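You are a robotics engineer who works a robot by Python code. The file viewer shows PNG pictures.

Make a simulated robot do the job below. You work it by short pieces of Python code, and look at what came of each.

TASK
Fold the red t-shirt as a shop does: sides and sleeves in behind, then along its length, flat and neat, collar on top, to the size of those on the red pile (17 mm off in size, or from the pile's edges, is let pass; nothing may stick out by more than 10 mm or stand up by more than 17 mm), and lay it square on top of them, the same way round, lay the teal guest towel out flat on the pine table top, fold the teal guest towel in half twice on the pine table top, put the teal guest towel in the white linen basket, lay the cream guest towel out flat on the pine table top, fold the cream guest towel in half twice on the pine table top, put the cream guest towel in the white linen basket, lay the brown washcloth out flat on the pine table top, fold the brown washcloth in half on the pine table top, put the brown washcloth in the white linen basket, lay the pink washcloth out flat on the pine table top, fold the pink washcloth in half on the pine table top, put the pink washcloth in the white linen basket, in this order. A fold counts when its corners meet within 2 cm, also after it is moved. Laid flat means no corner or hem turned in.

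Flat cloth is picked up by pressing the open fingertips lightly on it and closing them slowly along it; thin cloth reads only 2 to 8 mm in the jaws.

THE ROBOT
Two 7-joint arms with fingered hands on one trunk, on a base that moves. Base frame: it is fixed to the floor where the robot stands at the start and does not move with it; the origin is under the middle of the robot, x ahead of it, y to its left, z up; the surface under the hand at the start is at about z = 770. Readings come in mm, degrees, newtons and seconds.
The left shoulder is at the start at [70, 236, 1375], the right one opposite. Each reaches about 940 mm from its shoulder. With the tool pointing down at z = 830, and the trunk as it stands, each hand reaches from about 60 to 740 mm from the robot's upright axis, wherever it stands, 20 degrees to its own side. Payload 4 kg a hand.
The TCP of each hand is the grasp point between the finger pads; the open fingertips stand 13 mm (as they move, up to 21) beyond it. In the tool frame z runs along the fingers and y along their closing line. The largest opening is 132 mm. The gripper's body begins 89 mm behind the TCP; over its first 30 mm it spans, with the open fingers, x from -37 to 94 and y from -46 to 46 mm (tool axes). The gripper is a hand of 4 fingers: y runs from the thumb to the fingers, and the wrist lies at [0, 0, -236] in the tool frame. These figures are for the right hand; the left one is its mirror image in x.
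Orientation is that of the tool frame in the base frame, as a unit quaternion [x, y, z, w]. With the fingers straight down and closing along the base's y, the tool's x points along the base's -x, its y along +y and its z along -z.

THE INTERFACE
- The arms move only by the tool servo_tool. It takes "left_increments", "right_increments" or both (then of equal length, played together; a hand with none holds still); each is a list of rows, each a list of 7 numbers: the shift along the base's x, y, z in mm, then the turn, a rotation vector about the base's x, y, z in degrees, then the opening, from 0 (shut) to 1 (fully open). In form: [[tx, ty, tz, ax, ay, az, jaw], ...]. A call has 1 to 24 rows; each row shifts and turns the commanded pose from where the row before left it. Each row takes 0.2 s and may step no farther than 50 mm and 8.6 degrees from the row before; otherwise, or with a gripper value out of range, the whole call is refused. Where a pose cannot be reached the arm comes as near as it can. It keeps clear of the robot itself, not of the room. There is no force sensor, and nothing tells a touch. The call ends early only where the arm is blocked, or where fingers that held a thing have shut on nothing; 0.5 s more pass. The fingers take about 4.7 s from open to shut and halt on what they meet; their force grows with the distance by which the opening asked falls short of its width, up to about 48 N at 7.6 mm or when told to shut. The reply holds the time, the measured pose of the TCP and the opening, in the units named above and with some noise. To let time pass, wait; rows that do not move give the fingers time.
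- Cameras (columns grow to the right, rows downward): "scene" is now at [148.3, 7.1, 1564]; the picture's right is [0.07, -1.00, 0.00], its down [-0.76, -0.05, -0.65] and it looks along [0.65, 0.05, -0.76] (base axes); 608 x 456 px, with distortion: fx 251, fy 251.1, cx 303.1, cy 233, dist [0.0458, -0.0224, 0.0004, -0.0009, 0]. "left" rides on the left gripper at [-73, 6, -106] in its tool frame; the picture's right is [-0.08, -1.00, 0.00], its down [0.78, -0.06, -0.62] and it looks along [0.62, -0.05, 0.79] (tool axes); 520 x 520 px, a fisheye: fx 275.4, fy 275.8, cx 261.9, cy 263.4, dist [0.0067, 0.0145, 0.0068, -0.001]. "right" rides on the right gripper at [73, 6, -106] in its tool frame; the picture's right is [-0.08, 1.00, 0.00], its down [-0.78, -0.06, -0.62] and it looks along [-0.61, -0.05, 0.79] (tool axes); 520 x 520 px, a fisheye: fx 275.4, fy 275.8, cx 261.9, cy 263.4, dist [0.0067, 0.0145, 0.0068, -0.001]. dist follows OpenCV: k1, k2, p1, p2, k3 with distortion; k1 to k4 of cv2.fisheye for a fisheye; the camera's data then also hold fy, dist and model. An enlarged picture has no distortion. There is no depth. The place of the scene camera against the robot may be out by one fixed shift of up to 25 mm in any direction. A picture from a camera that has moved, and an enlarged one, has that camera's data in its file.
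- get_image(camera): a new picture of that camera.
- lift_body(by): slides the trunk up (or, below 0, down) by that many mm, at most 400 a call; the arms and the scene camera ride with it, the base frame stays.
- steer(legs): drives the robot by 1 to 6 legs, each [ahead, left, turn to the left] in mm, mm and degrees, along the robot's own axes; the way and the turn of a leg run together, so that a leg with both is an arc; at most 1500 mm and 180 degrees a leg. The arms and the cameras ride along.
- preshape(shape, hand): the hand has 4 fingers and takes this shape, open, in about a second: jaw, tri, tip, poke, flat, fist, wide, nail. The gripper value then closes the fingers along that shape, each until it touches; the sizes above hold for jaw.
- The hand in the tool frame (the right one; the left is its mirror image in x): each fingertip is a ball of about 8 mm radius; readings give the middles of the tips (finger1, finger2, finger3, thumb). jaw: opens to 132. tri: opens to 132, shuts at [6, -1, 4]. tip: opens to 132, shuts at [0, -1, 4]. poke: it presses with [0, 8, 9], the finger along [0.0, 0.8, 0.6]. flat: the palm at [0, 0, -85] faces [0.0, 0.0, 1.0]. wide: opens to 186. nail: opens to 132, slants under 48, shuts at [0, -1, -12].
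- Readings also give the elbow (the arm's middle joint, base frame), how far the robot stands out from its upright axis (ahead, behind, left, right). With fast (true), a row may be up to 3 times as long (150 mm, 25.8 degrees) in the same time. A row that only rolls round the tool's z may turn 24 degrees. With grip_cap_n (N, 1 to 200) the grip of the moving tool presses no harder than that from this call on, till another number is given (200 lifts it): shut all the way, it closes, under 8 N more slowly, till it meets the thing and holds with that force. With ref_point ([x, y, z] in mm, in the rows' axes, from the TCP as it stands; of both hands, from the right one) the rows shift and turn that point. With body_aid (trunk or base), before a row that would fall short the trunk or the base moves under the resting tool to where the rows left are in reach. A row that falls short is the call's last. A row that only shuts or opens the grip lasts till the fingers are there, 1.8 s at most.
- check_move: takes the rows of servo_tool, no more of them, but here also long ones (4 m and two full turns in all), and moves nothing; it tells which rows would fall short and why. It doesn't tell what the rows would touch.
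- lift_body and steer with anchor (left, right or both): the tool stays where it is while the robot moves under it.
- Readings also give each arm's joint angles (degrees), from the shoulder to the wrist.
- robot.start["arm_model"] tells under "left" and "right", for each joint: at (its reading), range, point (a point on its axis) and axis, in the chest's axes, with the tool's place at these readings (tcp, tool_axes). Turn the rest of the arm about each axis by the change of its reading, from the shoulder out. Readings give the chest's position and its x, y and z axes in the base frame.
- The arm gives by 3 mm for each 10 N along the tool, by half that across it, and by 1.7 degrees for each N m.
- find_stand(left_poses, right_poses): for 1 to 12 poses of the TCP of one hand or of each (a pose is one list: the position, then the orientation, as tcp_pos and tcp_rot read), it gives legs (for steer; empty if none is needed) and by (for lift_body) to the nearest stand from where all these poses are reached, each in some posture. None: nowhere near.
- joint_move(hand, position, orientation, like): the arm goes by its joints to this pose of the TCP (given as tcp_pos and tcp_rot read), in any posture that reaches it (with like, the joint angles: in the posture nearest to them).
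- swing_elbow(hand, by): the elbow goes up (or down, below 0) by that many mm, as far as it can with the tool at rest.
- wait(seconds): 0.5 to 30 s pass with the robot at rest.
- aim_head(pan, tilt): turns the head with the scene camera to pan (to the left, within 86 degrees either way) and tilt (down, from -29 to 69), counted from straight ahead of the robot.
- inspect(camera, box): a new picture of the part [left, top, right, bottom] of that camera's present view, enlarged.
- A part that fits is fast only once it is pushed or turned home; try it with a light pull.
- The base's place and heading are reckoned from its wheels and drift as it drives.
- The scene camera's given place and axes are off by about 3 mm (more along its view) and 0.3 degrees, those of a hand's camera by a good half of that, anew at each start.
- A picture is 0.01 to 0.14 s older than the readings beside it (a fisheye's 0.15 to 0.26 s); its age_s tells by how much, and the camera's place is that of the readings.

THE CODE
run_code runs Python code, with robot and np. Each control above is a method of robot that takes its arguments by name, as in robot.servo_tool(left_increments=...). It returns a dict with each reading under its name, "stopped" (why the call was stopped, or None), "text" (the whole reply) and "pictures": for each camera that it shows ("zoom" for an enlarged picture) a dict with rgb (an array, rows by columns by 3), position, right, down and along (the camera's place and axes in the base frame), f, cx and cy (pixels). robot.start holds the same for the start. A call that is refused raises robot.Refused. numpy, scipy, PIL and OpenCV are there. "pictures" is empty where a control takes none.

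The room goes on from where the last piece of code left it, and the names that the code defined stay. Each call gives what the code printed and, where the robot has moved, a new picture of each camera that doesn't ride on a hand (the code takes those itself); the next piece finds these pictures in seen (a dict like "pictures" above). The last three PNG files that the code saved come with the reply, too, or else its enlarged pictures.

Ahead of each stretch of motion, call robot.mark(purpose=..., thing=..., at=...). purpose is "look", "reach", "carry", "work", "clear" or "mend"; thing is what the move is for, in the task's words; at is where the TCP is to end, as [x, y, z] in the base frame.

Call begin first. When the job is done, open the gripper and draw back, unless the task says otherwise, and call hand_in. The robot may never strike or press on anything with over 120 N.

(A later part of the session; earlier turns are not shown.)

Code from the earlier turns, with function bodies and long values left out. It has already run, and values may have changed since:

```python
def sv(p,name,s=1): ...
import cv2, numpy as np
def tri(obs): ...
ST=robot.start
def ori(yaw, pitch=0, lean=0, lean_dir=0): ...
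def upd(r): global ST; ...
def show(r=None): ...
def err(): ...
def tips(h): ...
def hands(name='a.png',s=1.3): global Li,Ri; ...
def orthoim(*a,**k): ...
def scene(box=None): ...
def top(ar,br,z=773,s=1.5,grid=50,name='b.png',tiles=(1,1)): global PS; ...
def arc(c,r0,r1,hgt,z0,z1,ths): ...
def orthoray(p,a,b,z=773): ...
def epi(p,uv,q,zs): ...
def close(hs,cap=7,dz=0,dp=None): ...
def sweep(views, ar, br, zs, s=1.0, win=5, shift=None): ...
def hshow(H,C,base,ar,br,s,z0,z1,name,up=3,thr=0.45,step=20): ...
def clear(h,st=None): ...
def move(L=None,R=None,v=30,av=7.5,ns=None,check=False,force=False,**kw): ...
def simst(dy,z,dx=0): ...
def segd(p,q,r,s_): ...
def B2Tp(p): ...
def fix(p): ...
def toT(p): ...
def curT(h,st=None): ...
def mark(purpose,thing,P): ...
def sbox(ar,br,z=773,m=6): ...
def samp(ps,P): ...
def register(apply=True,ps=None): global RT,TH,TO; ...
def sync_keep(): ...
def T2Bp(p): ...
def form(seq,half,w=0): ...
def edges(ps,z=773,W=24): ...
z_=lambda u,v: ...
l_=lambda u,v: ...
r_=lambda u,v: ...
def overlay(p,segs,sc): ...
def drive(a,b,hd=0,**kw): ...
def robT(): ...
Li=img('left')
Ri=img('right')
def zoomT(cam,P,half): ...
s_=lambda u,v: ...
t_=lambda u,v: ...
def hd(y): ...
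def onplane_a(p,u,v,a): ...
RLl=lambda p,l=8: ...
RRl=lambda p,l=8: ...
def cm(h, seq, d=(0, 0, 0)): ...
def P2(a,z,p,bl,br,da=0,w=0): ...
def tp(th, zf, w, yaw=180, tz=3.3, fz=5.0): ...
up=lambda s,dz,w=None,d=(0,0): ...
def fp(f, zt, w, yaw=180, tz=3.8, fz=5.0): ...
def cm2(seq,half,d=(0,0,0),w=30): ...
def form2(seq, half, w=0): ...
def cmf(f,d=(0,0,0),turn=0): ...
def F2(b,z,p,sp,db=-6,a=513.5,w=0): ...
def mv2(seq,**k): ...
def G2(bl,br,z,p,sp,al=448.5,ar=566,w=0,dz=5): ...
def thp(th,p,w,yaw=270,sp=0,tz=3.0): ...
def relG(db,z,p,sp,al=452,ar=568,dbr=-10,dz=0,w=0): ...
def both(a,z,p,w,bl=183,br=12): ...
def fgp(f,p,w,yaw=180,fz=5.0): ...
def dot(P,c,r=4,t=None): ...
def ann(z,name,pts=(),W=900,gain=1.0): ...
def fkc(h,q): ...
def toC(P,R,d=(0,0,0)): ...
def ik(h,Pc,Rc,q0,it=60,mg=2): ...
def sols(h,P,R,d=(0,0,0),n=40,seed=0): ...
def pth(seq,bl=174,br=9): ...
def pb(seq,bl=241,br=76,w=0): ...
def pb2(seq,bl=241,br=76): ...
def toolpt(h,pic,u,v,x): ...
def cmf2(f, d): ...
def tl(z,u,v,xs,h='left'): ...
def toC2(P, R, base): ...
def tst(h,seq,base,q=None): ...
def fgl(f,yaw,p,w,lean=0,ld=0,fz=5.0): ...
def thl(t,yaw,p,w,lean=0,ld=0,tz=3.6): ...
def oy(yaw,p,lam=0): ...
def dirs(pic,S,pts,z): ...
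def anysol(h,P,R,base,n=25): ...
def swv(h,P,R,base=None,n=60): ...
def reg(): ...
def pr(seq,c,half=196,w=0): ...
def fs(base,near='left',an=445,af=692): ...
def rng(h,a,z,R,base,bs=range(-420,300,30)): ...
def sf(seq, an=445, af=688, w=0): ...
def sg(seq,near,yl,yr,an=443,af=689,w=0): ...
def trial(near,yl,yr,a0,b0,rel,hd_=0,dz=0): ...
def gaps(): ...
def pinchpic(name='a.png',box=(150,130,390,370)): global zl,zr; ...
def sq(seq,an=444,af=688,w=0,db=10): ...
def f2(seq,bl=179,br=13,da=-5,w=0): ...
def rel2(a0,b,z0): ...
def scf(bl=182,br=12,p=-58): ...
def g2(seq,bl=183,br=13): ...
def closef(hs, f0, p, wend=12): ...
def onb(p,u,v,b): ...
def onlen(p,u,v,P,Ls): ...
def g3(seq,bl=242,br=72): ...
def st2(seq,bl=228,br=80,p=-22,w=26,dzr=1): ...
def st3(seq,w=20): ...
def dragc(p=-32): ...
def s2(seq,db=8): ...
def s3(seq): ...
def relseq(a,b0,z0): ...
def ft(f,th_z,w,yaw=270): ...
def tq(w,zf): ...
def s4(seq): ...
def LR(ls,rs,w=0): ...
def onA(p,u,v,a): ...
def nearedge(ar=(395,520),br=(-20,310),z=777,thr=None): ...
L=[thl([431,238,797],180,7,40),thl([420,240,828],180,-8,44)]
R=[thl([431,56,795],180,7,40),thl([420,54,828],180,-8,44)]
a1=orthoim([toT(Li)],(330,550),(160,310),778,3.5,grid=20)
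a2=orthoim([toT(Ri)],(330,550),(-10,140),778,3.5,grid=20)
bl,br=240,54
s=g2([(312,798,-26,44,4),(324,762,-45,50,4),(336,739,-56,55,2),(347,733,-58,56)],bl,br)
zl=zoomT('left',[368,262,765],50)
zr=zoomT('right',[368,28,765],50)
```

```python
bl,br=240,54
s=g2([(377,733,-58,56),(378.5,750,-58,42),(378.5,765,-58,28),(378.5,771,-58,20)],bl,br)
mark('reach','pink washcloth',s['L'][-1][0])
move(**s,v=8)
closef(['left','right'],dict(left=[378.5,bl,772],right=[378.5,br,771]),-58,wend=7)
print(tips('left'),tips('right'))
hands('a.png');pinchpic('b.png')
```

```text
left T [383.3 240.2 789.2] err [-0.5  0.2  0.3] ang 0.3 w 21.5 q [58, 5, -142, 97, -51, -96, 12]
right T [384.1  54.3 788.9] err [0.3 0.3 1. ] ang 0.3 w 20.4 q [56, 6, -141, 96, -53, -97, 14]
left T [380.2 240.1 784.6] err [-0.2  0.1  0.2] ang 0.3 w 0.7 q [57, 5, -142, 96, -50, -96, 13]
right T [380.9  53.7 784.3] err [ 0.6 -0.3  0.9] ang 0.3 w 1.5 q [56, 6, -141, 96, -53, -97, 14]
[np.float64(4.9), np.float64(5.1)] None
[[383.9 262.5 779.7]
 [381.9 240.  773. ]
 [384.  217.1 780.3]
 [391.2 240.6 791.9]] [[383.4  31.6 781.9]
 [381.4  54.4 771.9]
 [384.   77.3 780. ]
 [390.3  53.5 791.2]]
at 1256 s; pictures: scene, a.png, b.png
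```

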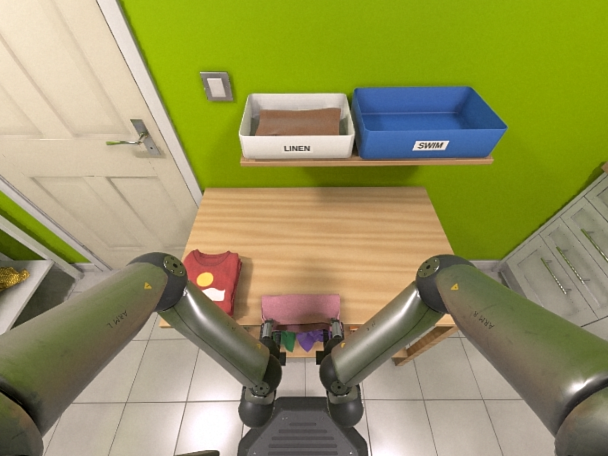

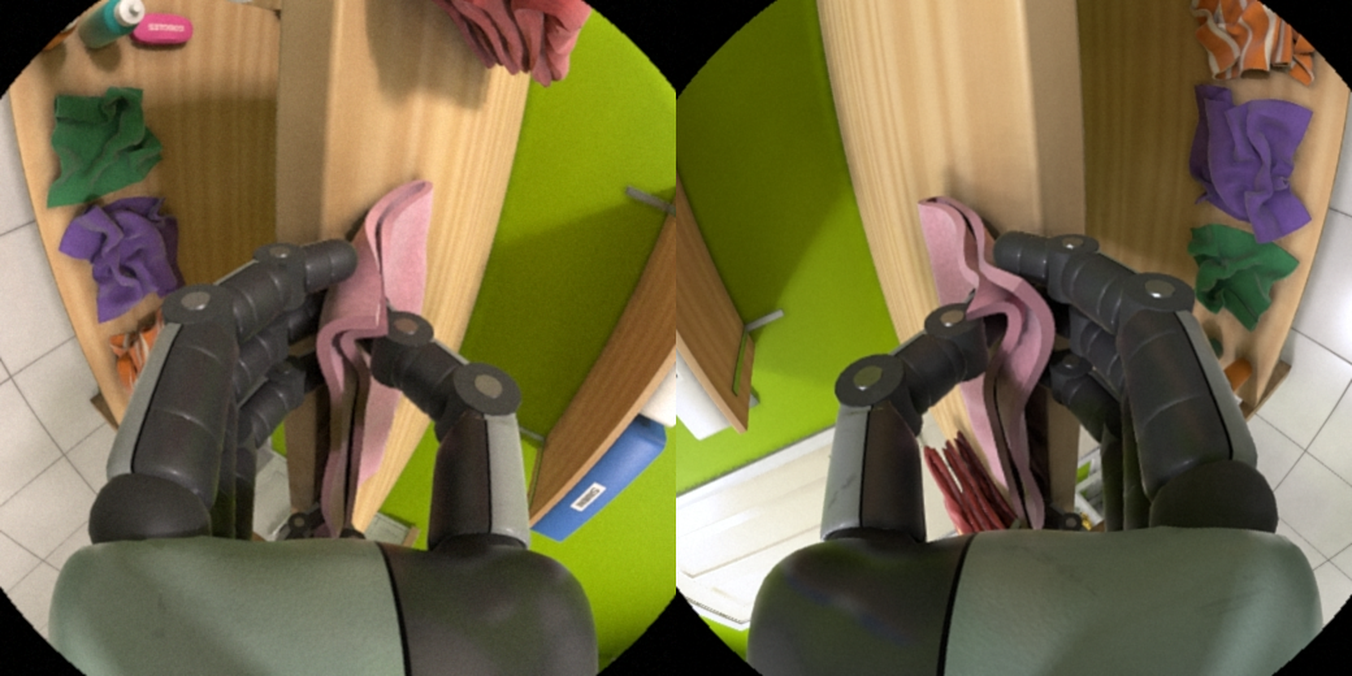

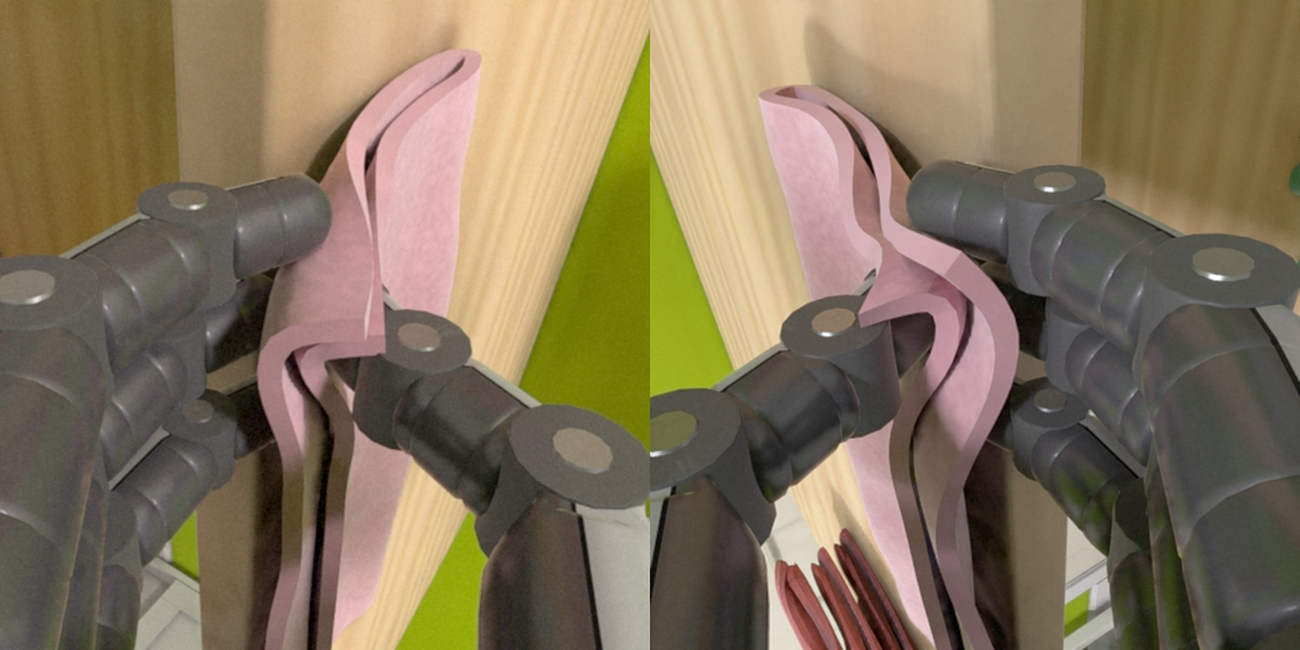

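```python
mark('carry','pink washcloth',[824,252,1176])
move(**pb([(381,794,-58),(388,812,-56)],240,54),v=8);print(gaps())
upd(robot.lift_body(by=77.0));sync_keep()
move(**pb([(425,925,-48),(475,955,-42),(540,985,-36)],241,55),v=20);print(gaps())
drive(62,157,0);print(gaps())
s=pb([(630,1150,-40),(642,1270,-46),(700,1305,-48),(840,1308,-44),(885,1296,-38),(900,1280,-34)],251,65)
print(cmf(s))
move(**s,v=26);upd(robot.wait(seconds=1.0));print(gaps());show()
hands('a.png')
z=scene(sbox((750,1020),(-10,330),1160));ann(z,'b.png',[([a,b,1155],'blue',str(a)) for a in(810,840,870,900,930) for b in(160,)])
print(toT(Li)['position'],toT(Ri)['position'])
```

```text
left T [387.7 239.4 813.3] err [-0.3 -0.6  1.3] ang 0.1 w 0.0 q [60, 10, -137, 103, -53, -96, 9]
right T [388.1  53.8 812.7] err [ 0.1 -0.2  0.7] ang 0.3 w 0.0 q [59, 11, -136, 103, -55, -96, 10]
[np.float64(4.9), np.float64(4.4)]
left T [539.7 240.6 984.8] err [-0.3 -0.4 -0.2] ang 0.4 w 0.0 q [86, 21, -125, 106, -48, -48, -12]
right T [538.9  55.4 985.6] err [-1.1  0.4  0.6] ang 0.5 w 0.0 q [86, 21, -125, 107, -49, -50, -10]
[np.float64(5.5), np.float64(5.3)]
leg [74.9 11.6 -0.2] stopped None now [ 59.4 156.3   0.2]
[np.float64(5.5), np.float64(5.3)]
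ok
left T [ 899.9  250.3 1280.3] err [-0.1 -0.7  0.3] ang 0.3 w 0.0 q [107, 3, -116, 44, -59, 6, -44]
right T [ 901.    65.7 1280. ] err [ 1.   0.7 -0. ] ang 0.2 w 0.0 q [107, 4, -116, 44, -59, 6, -44]
[np.float64(5.5), np.float64(4.3)]
t 1272.5 stopped None base [68.3, 156.2, -1.4] chest [77.1, 158.6, 1454.5]
left T [ 899.8  250.4 1280.4] y [-0.83, -0.0, -0.56] z [0.56, 0.0, -0.83] w 0.0 q [107.1, 2.9, -115.8, 43.6, -59.1, 6.1, -43.7] elb [ 471.7  387.1 1544.1]
right T [ 901.1   65.5 1280. ] y [-0.83, -0.0, -0.56] z [0.56, 0.0, -0.83] w 0.0 q [107.1, 3.5, -115.8, 43.7, -59.1, 6.2, -44.1] elb [ 473.1  -66.9 1544. ]
[ 835.2  323.4 1365.3] [ 836.4   -8.4 1365.2]
at 1275 s; pictures: scene, a.png, b.png
```

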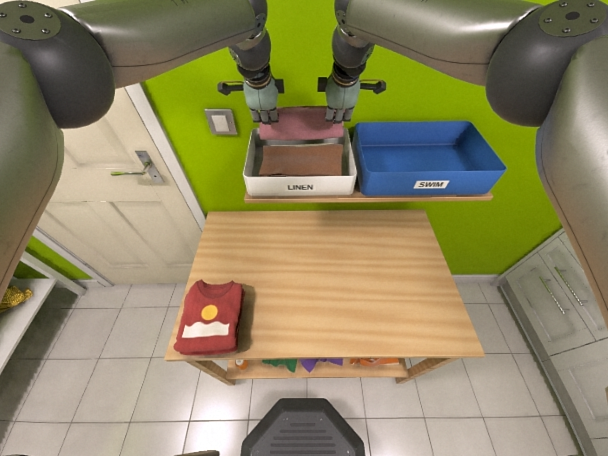

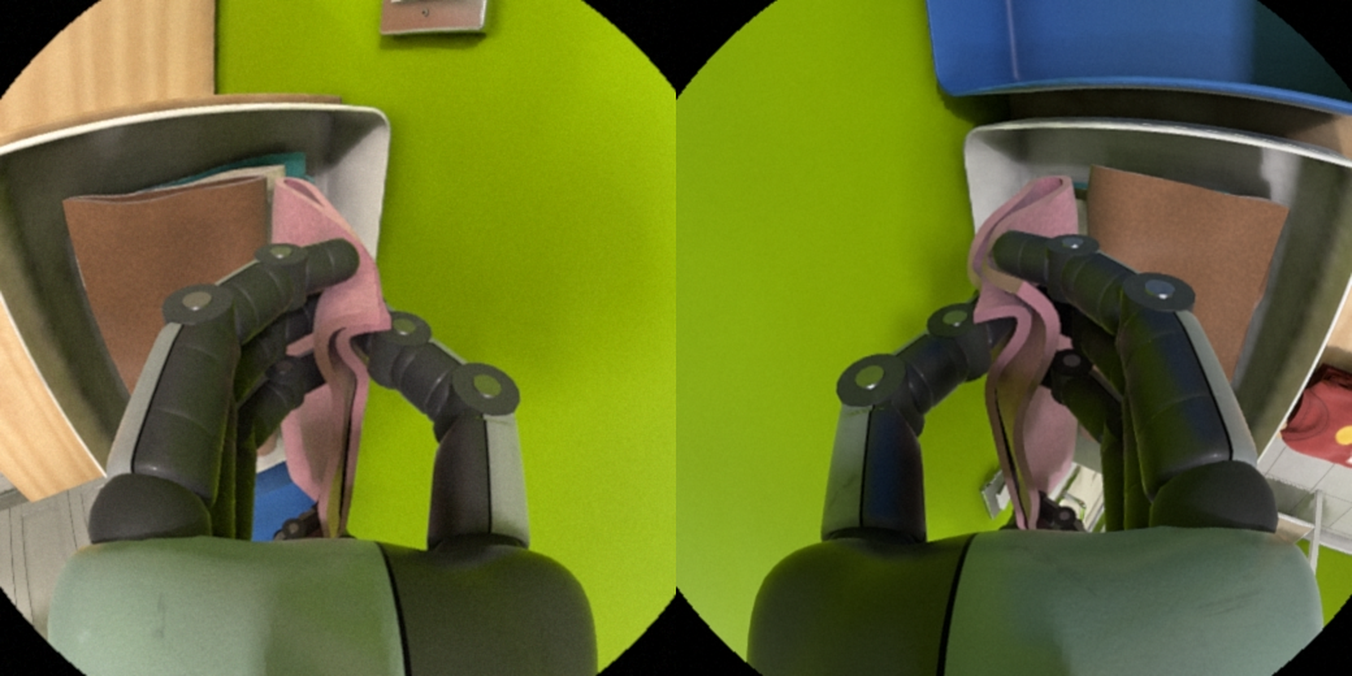

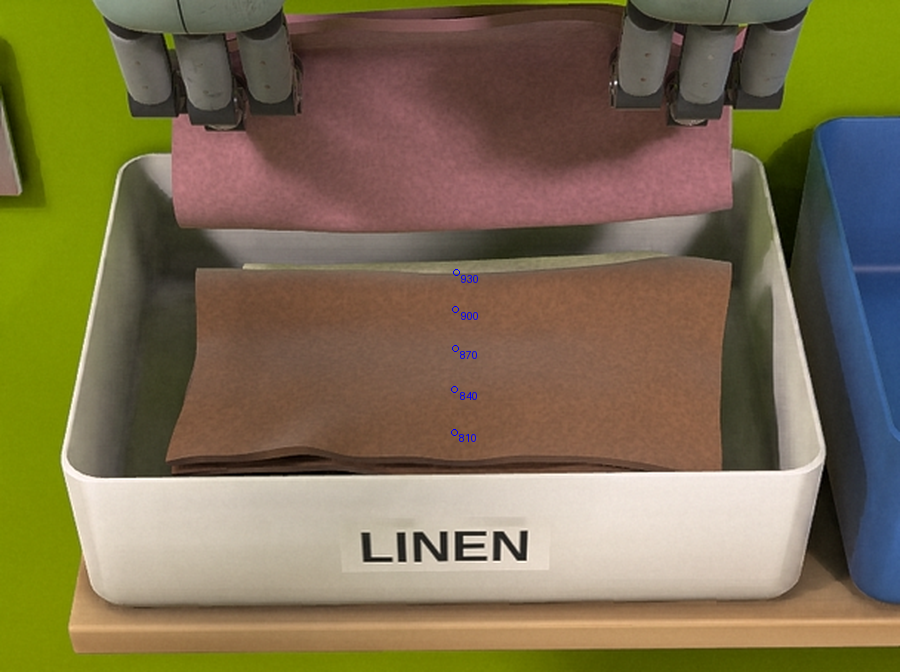

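```python
S=900/z['rgb'].shape[1]
Lt,Rt=toT(Li),toT(Ri)
print('pink fold left',tri([(z,179/S,226/S),(Lt,275/1.3,180/1.3)]))
print('pink fold right',tri([(z,731/S,208/S),(Rt,(1072-676)/1.3,180/1.3)]))
print('brown fold left',tri([(z,197/S,268/S),(Lt,265/1.3,177/1.3)]))
print('brown fold right',tri([(z,731/S,263/S),(Rt,(1093-676)/1.3,167/1.3)]))
print('brown near left',tri([(z,167/S,459/S),(Lt,65/1.3,202/1.3)]))
```

```text
pink fold left (array([ 913.5,  284.2, 1191.4]), array([2.8, 2.8]))
pink fold right (array([ 919.6,   33.8, 1195.4]), array([0.4, 0.4]))
brown fold left (array([ 919.2,  280.1, 1165.7]), array([2.3, 2.3]))
brown fold right (array([ 919.1,   30.8, 1167.7]), array([0.1, 0.1]))
brown near left (array([ 803.8,  283.5, 1146.1]), array([2.7, 2.7]))
at 1275 s; pictures: none, as the robot has not moved
```

```python
s=pb([(890,1255,-33),(874,1247,-31),(858,1236,-28),(845,1223,-25),(834,1207,-22),(826,1190,-19),(823,1174,-17)],250,64)
print(cmf(s))
move(**s,v=9);upd(robot.wait(seconds=0.6));print(gaps(),tips('left'),tips('right'))
hands('a.png')
z=scene(sbox((750,1020),(-10,330),1160));ann(z,'b.png')
```

```text
ok
left T [ 823.   249.5 1175. ] err [-0.  -0.5  1. ] ang 0.5 w 0.0 q [101, 4, -115, 46, -66, 12, -44]
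right T [ 823.8   64.3 1174.5] err [0.8 0.3 0.5] ang 0.6 w 0.0 q [101, 5, -115, 47, -66, 12, -44]
[np.float64(4.8), np.float64(4.8)] [[ 822.5  272.  1171.1]
 [ 815.4  249.5 1164.5]
 [ 822.9  226.6 1169.7]
 [ 834.3  249.3 1173.9]] [[ 824.1   41.6 1170.9]
 [ 815.2   63.9 1163.4]
 [ 823.    87.3 1169.1]
 [ 833.5   64.5 1174.5]]
at 1284 s; pictures: scene, a.png, b.png
```

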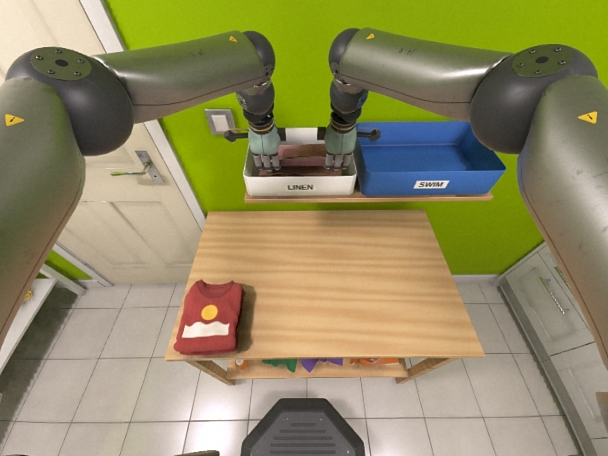

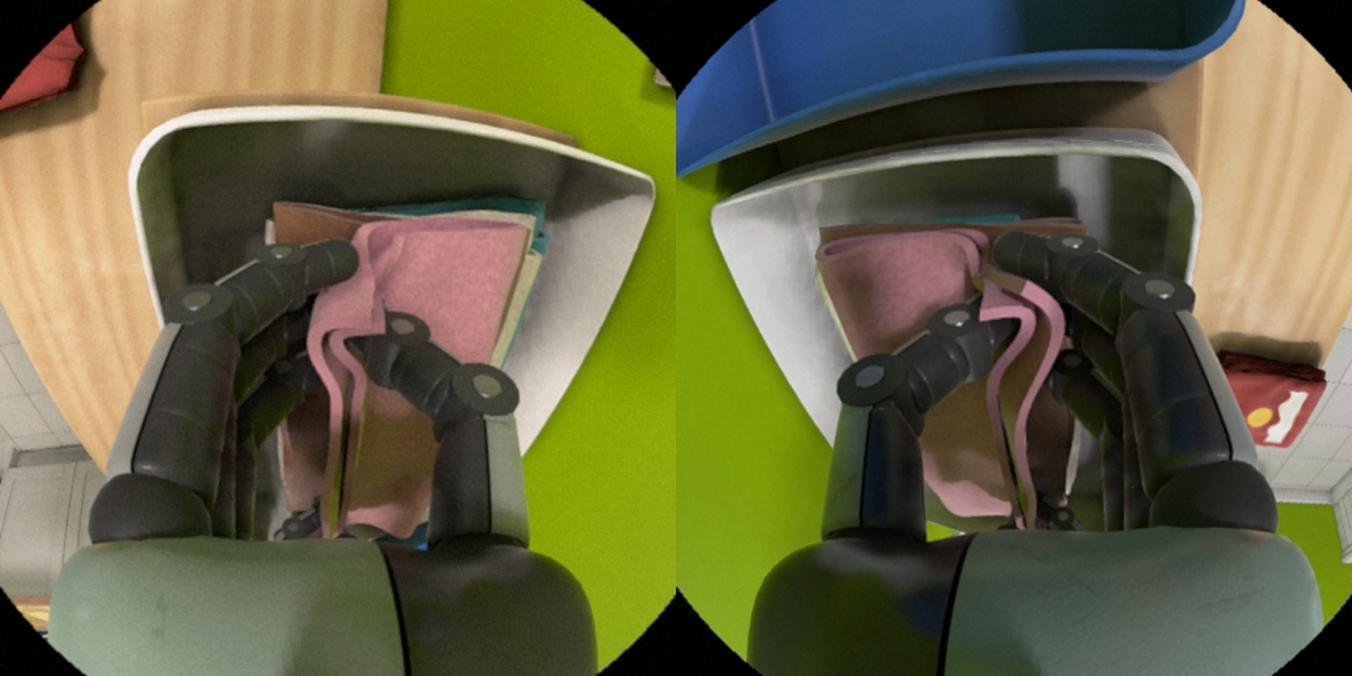

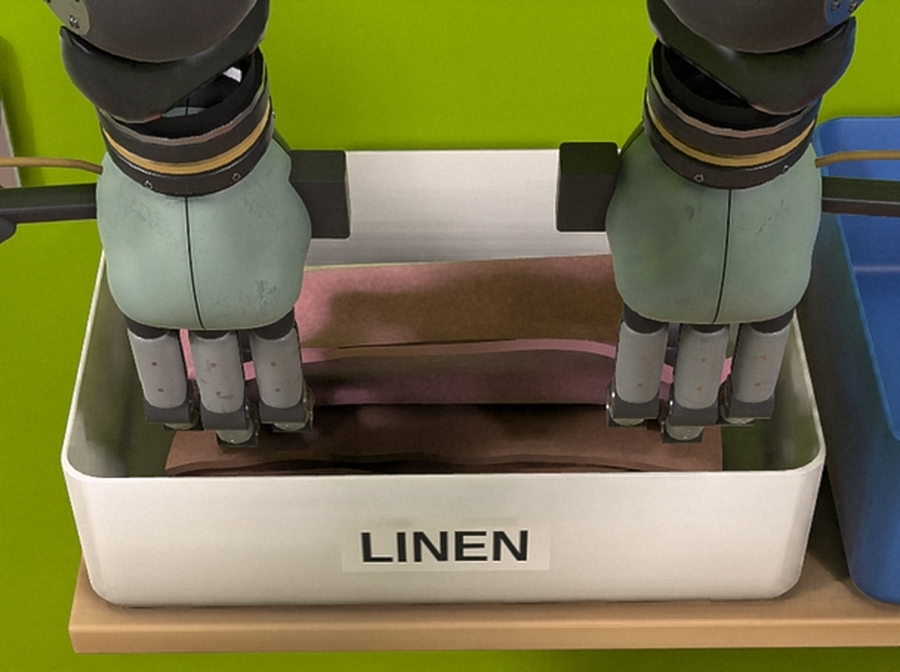

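```python
mark('clear','pink washcloth',[800,250,1230])
s=g2([(805,1165,-14,16),(792,1166,-11,32),(785,1169,-9,42)],250,64)
print(cmf(s))
move(**s,v=7);upd(robot.wait(seconds=0.7));print(tips('left'),tips('right'))
hands('a.png')
z=scene(sbox((750,1020),(-10,330),1160));ann(z,'b.png')
```

```text
ok
left T [ 814.6  248.5 1178.9] err [ 1.8 -1.5  0.4] ang 0.1 w 40.3 q [99, -10, -133, 22, -70, 39, -51]
right T [ 816.    64.4 1177.9] err [3.1 0.4 0.4] ang 0.2 w 40.3 q [99, -8, -130, 24, -70, 36, -51]
[[ 786.7  272.7 1169.9]
 [ 786.5  249.3 1169.8]
 [ 787.4  226.1 1168.8]
 [ 845.2  249.  1180.2]] [[ 788.8   40.8 1169. ]
 [ 787.7   64.2 1168.1]
 [ 787.5   86.1 1168.2]
 [ 847.1   65.2 1179.3]]
at 1287 s; pictures: scene, a.png, b.png
```

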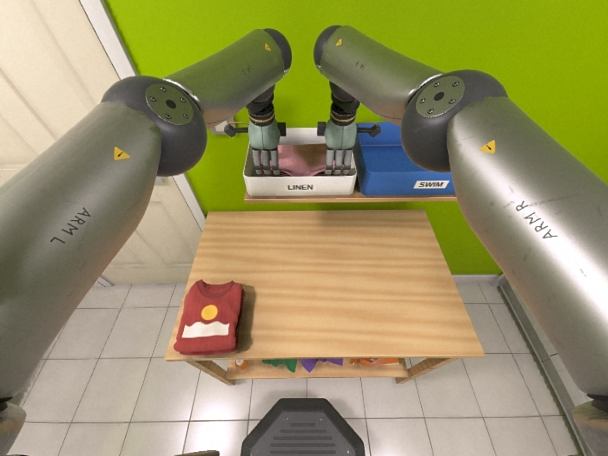

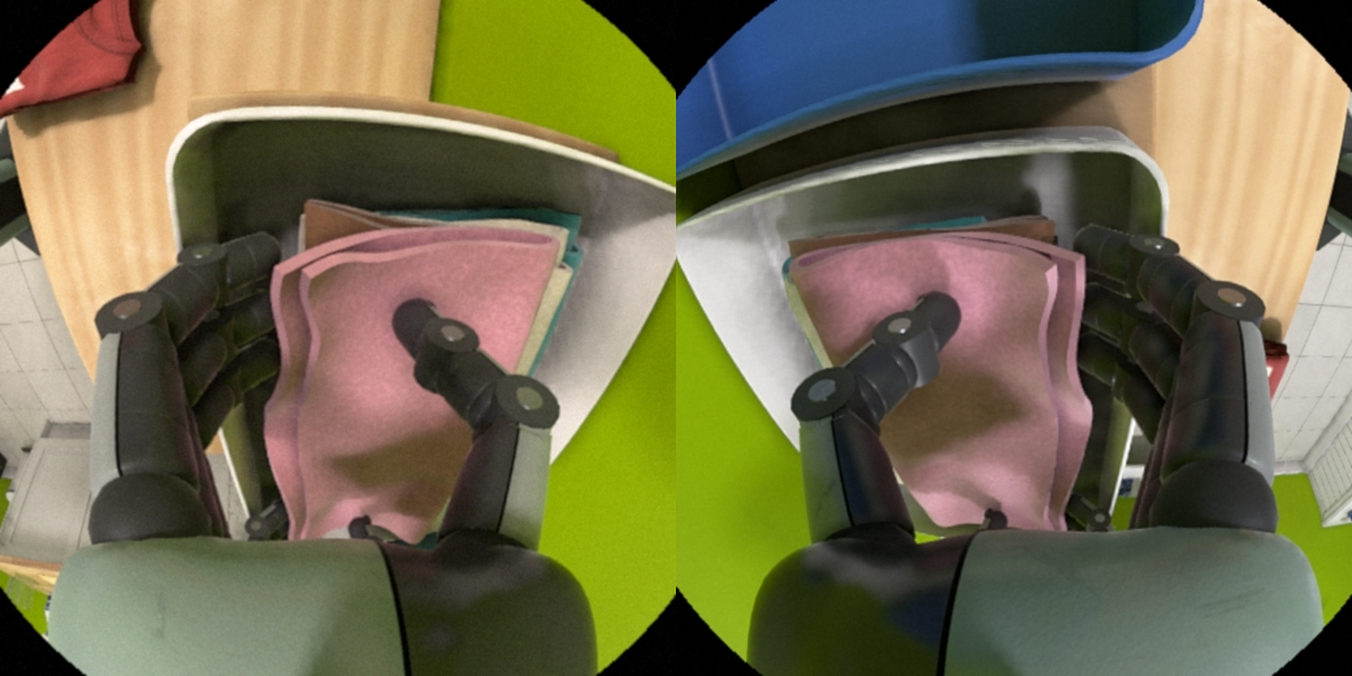

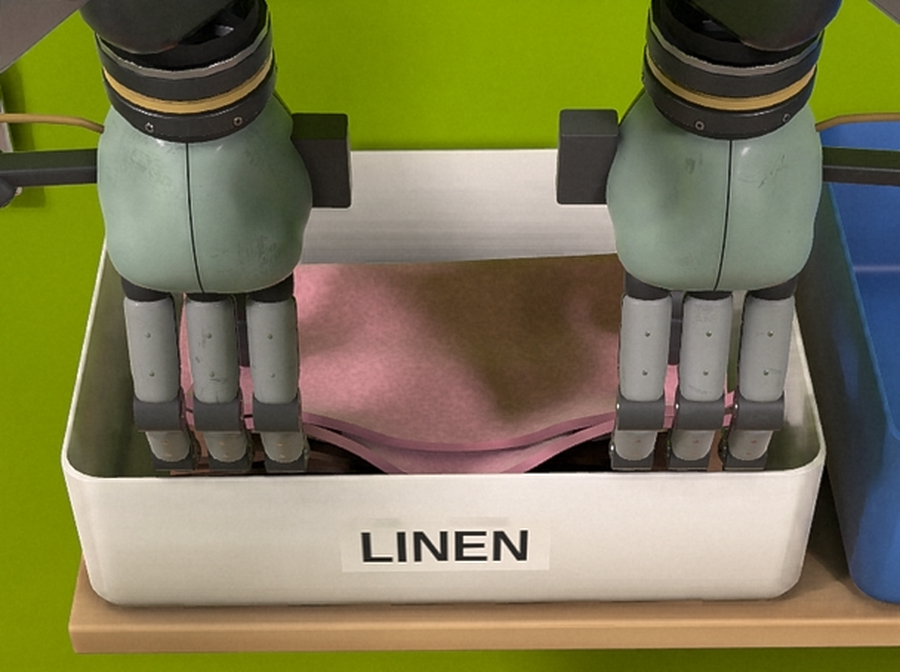

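```python
s=g2([(781,1178,-10,46),(772,1190,-13,48),(764,1212,-20,48)],250,64)
print(cmf(s))
move(**s,v=7);upd(robot.wait(seconds=1.0))
hands('a.png')
z=scene(sbox((750,1020),(-10,330),1160));ann(z,'b.png')
zl=zoomT('left',[803,275,1145],36);zr=zoomT('right',[803,36,1145],36);zr2=zoomT('right',[803,275,1140],26);zl2=zoomT('left',[803,36,1140],26)
sv(np.vstack([np.hstack([(255*(z_['rgb']/255.)**(1/1.3)).astype(np.uint8) for z_ in p_]) for p_ in((zl,zr2),(zl2,zr))]),'c.png',1.2)
```

```text
ok
left T [ 790.4  249.4 1229.3] err [-2.  -0.6  1.7] ang 0.2 w 47.0 q [107, 12, -110, 65, -70, 6, -36]
right T [ 791.    63.8 1228.3] err [-1.4 -0.2  1.7] ang 0.2 w 47.0 q [107, 12, -110, 66, -70, 6, -35]
at 1291 s; pictures: scene, a.png, b.png, c.png
```

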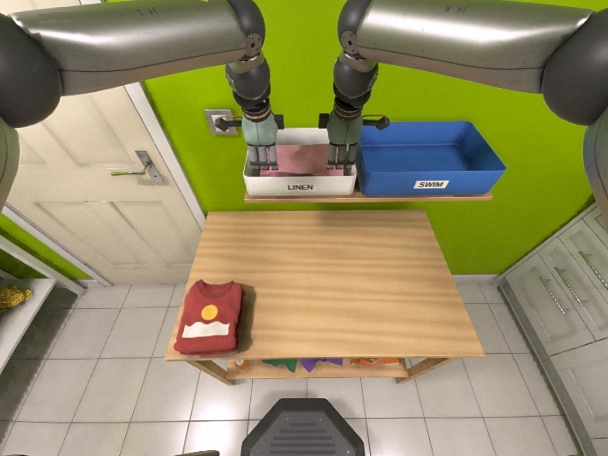

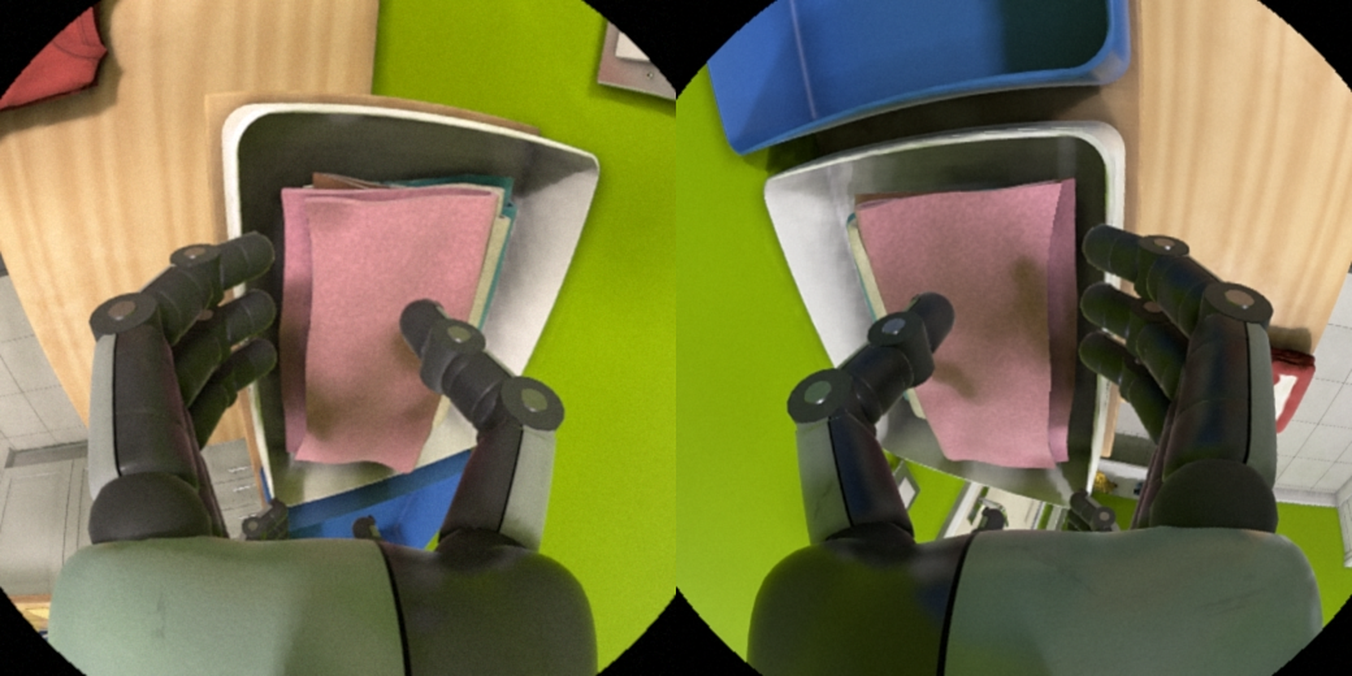

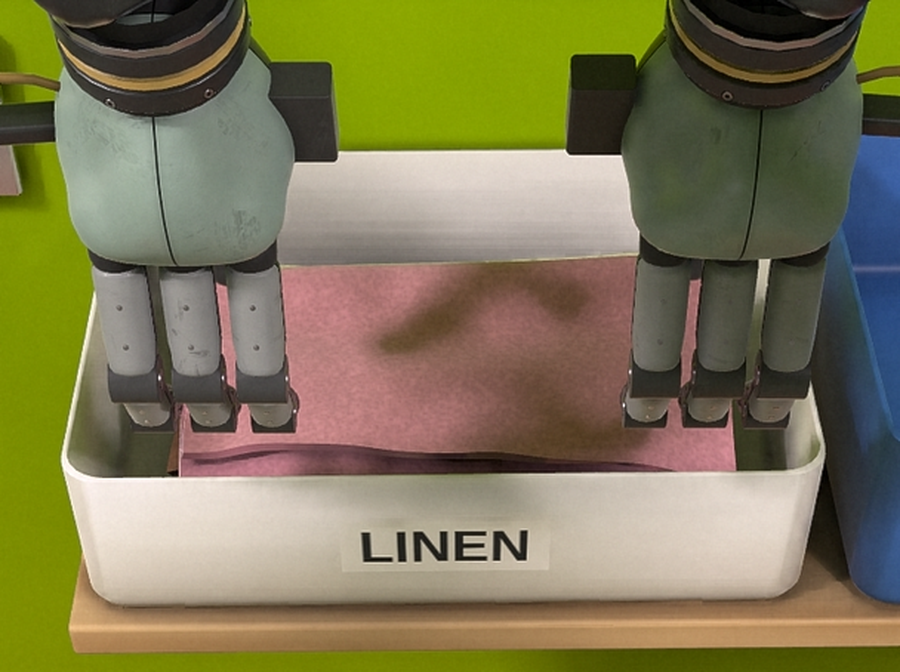

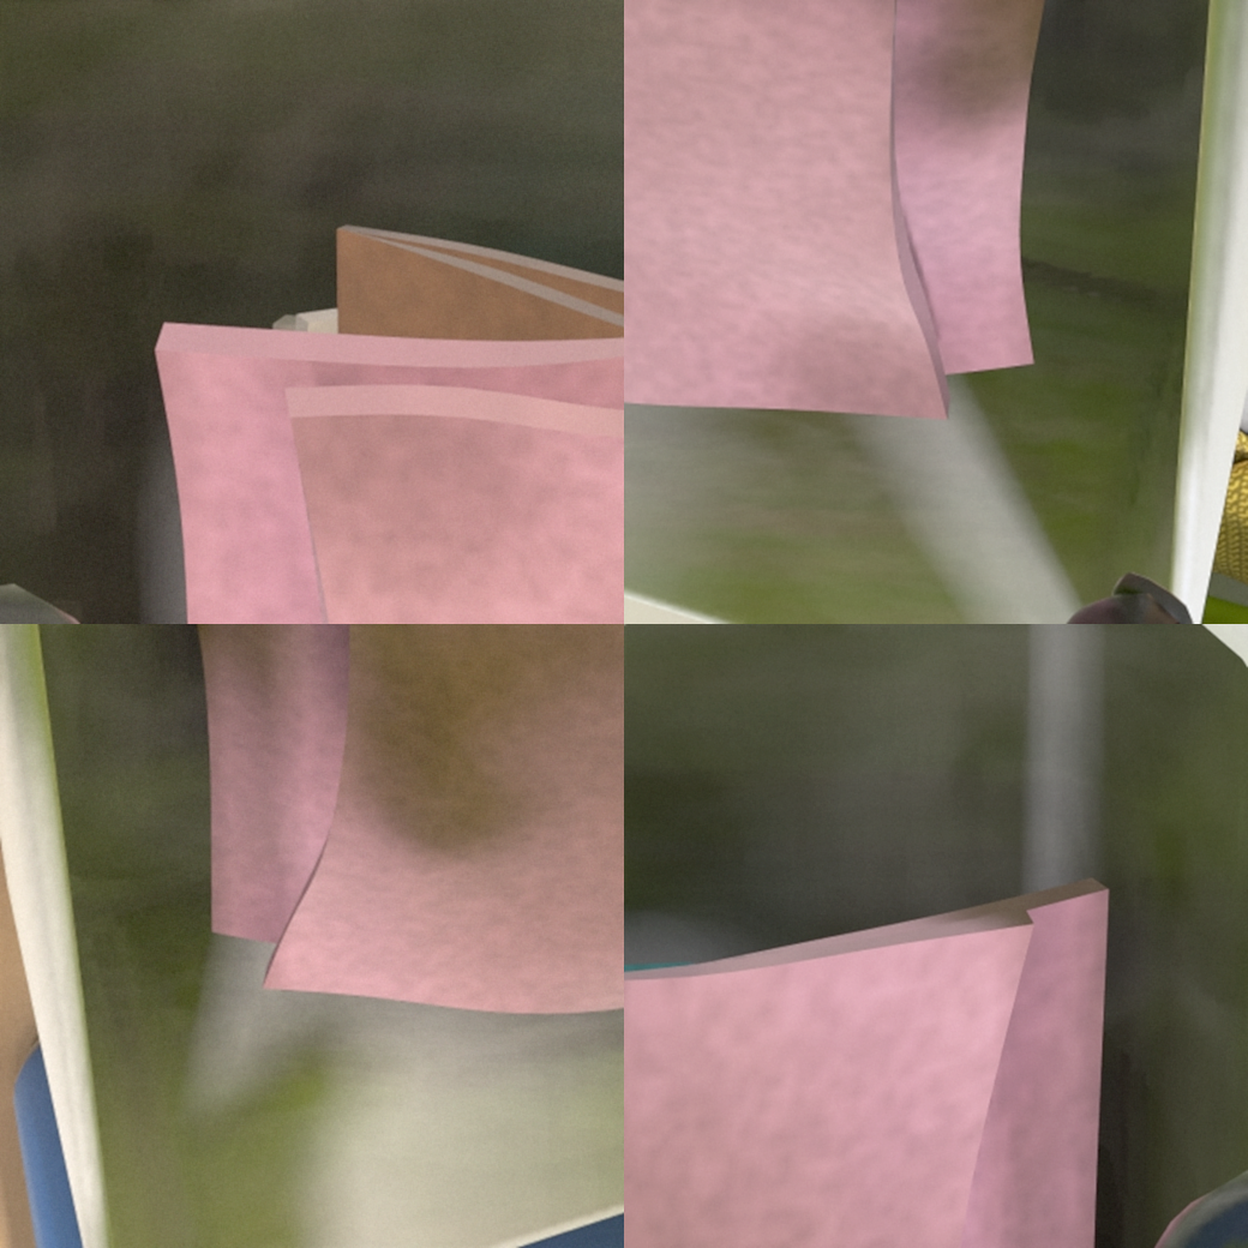

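```python
k=1.2
def T2(z1,p1,o1,z2,p2,o2): return tri([(z1,(p1[0]-o1[0])/k,(p1[1]-o1[1])/k),(z2,(p2[0]-o2[0])/k,(p2[1]-o2[1])/k)])
lb=T2(zl,(156,349),(0,0),zr2,(1033,363),(624,0));lt=T2(zl,(290,416),(0,0),zr2,(947,418),(624,0))
rb=T2(zl2,(213,932),(0,624),zr,(1108,889),(624,624));rt=T2(zl2,(265,988),(0,624),zr,(1033,923),(624,624))
print(lb,lt,rb,rt)
print('left',np.linalg.norm(lb[0]-lt[0]),'right',np.linalg.norm(rb[0]-rt[0]))
zc=zoomT('left',[812,268,1130],16);ann(zc,'a.png',gain=1.5)
zc2=zoomT('left',[870,275,1130],70);ann(zc2,'b.png',gain=1.5)
```

```text
(array([ 786.8,  274.5, 1145.1]), array([0.1, 0.1])) (array([ 795.6,  272.3, 1158. ]), array([0.1, 0.1])) (array([ 788.9,   32.3, 1133.3]), array([0.2, 0.2])) (array([ 793.5,   32.7, 1144.4]), array([0., 0.]))
left 15.756219905844922 right 11.993507332011403
at 1291 s; pictures: a.png, b.png
```

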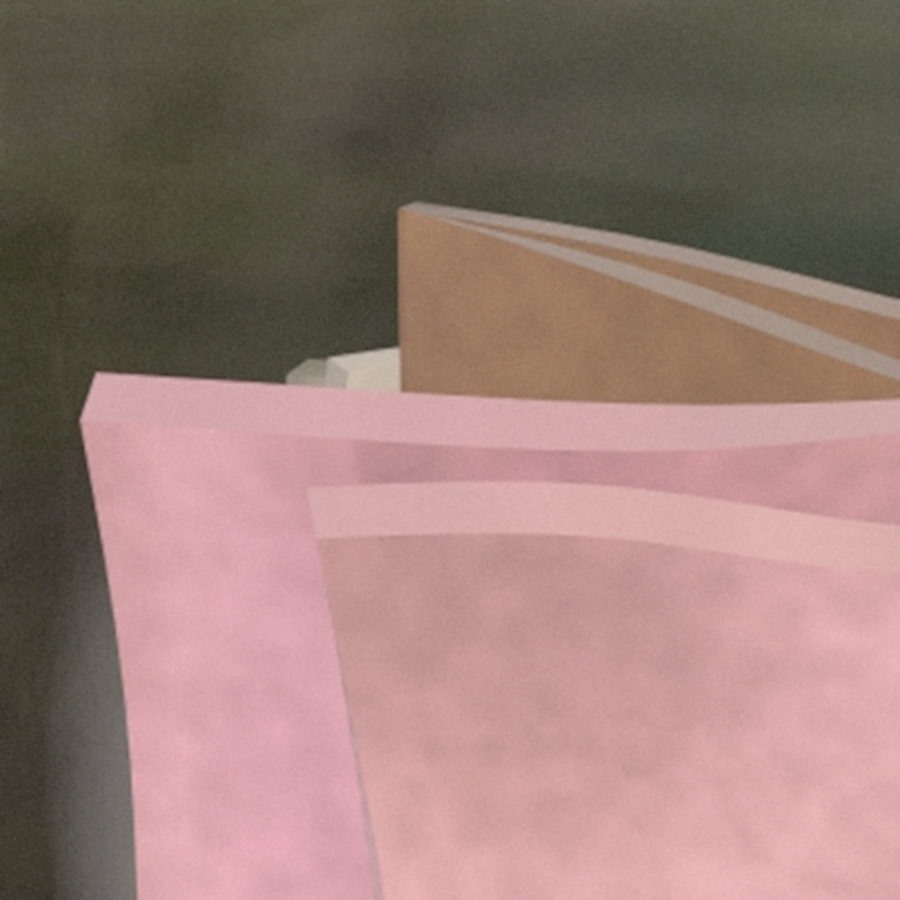

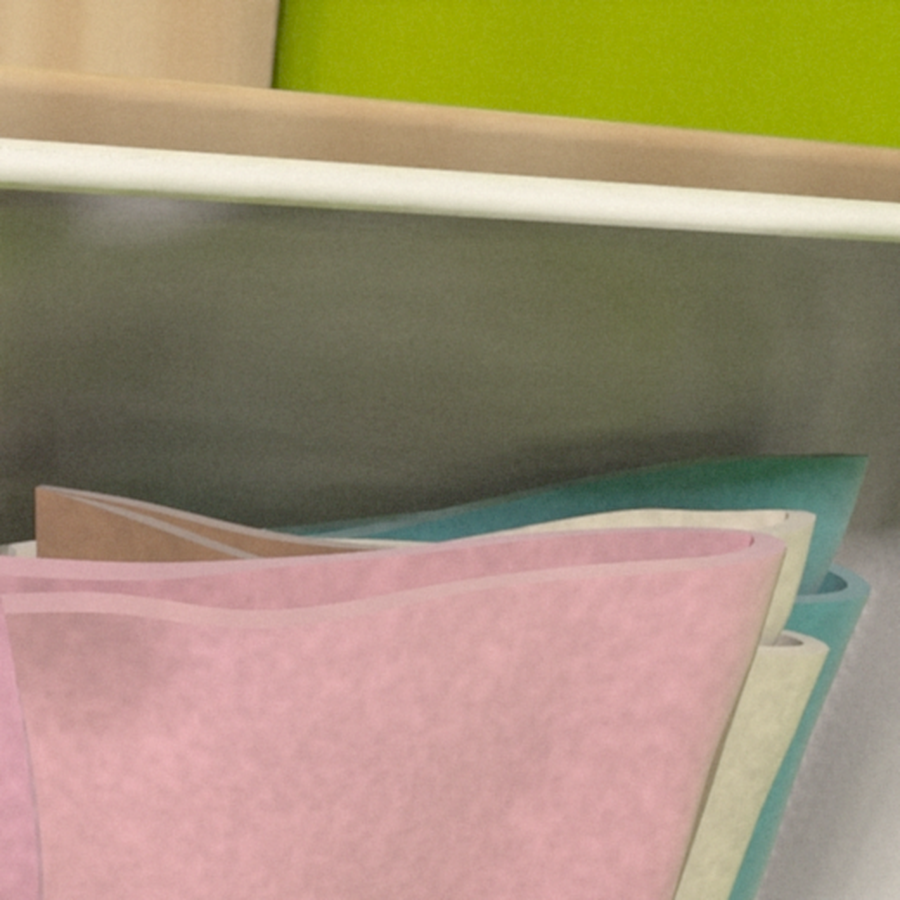

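```python
mark('clear','pink washcloth',[590,270,1200])
s=dict(L=[(np.array([710,254,1228]),ori(180,-28),60),(np.array([590,280,1205]),ori(180,-34),80)],R=[(np.array([710,60,1228]),ori(180,-28),60),(np.array([590,30,1205]),ori(180,-34),80)])
print(cmf(s))
move(**s,v=26);upd(robot.wait(seconds=3.0));show()
z=scene(sbox((750,1020),(-10,330),1160));ann(z,'b.png')
z2=scene(sbox((380,660),(330,570),810));ann(z2,'c.png')
hands('a.png')
```

```text
ok
left T [ 588.2  279.7 1206.2] err [-1.8 -0.3  1.2] ang 0.3 w 78.1 q [116, 29, -115, 130, -71, -23, 8]
right T [ 589.4   30.  1205.8] err [-0.6  0.   0.8] ang 0.2 w 78.1 q [117, 30, -116, 130, -70, -24, 7]
t 1296.7 stopped None base [68.3, 156.2, -1.4] chest [74.5, 158.7, 1454.2]
left T [ 587.5  279.6 1206.6] y [-0.83, 0.0, -0.56] z [0.56, -0.0, -0.83] w 78.1 q [116.4, 28.8, -114.7, 129.6, -71.4, -23.2, 8.1] elb [ 424.4  539.9 1584. ]
right T [ 588.4   30.2 1206.1] y [-0.83, 0.0, -0.56] z [0.56, 0.0, -0.83] w 78.1 q [117.3, 30.5, -116.3, 130.4, -70.2, -23.5, 7.3] elb [ 421.4 -225.5 1586. ]
at 1297 s; pictures: scene, b.png, c.png, a.png
```

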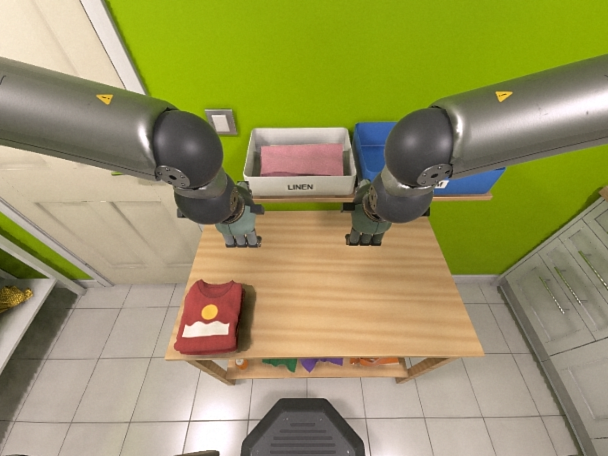

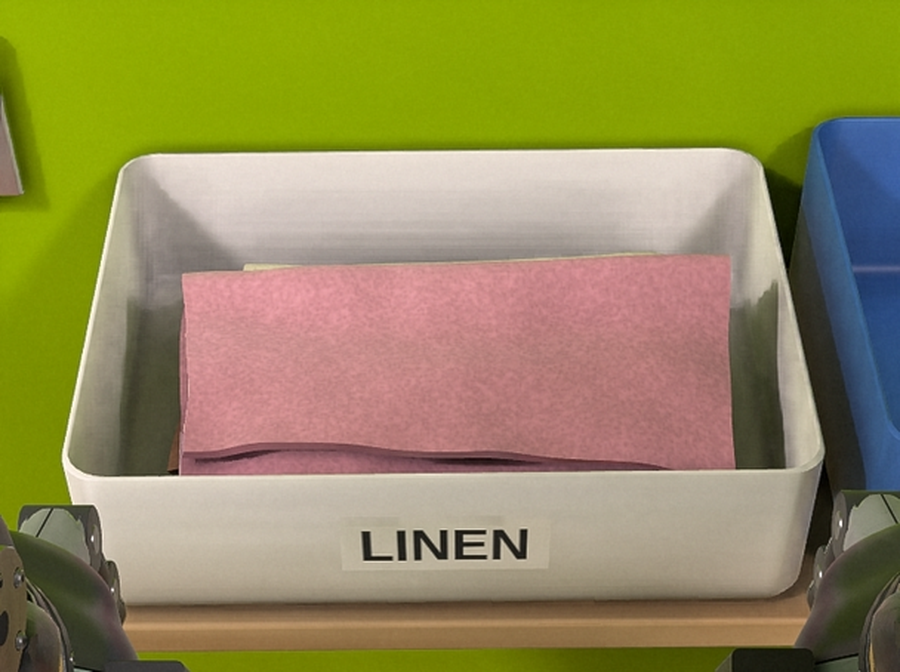

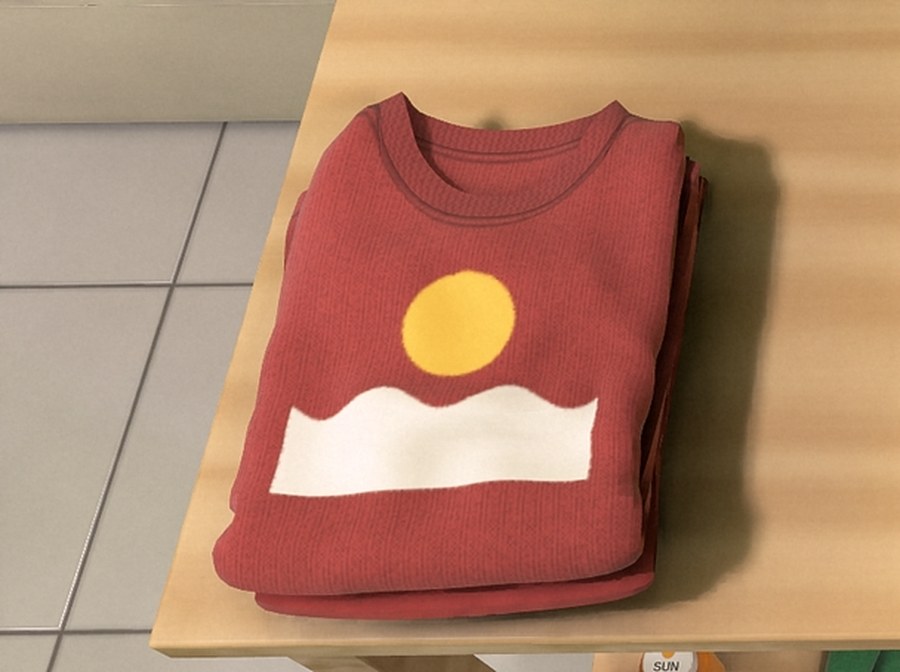

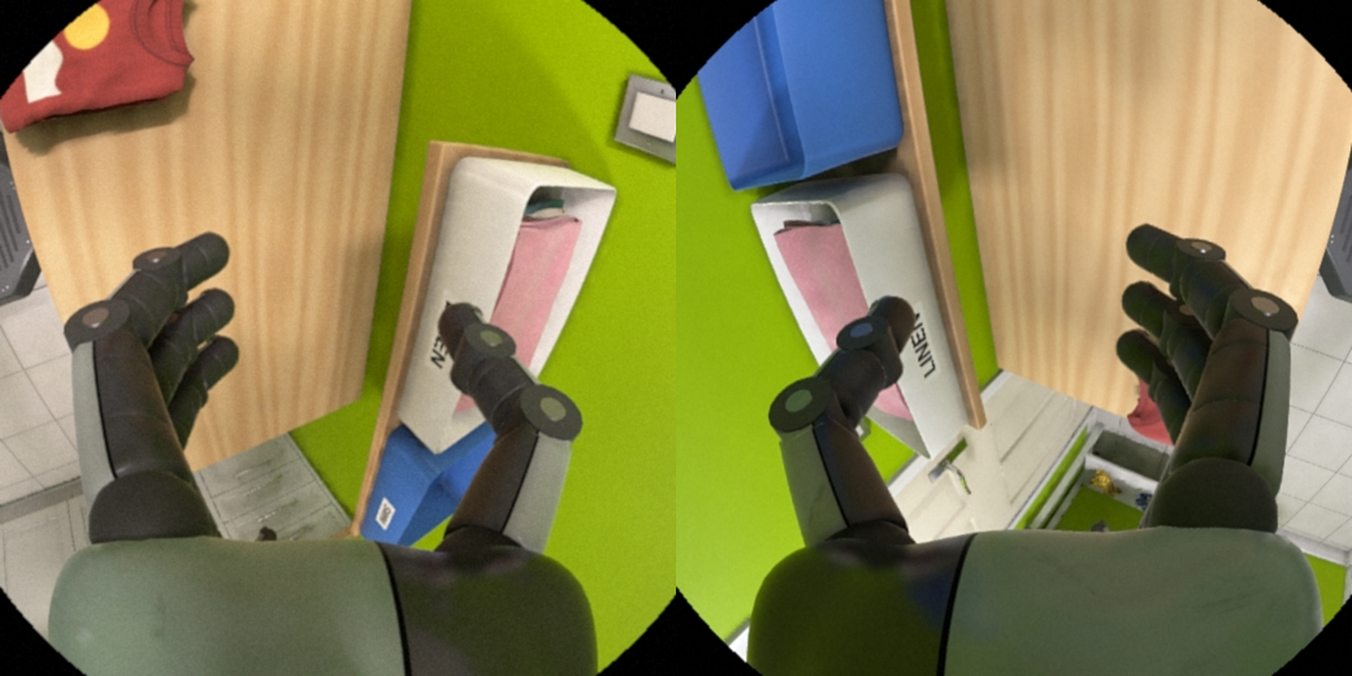

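Request:
hand_in()

```text
Handed in.
```

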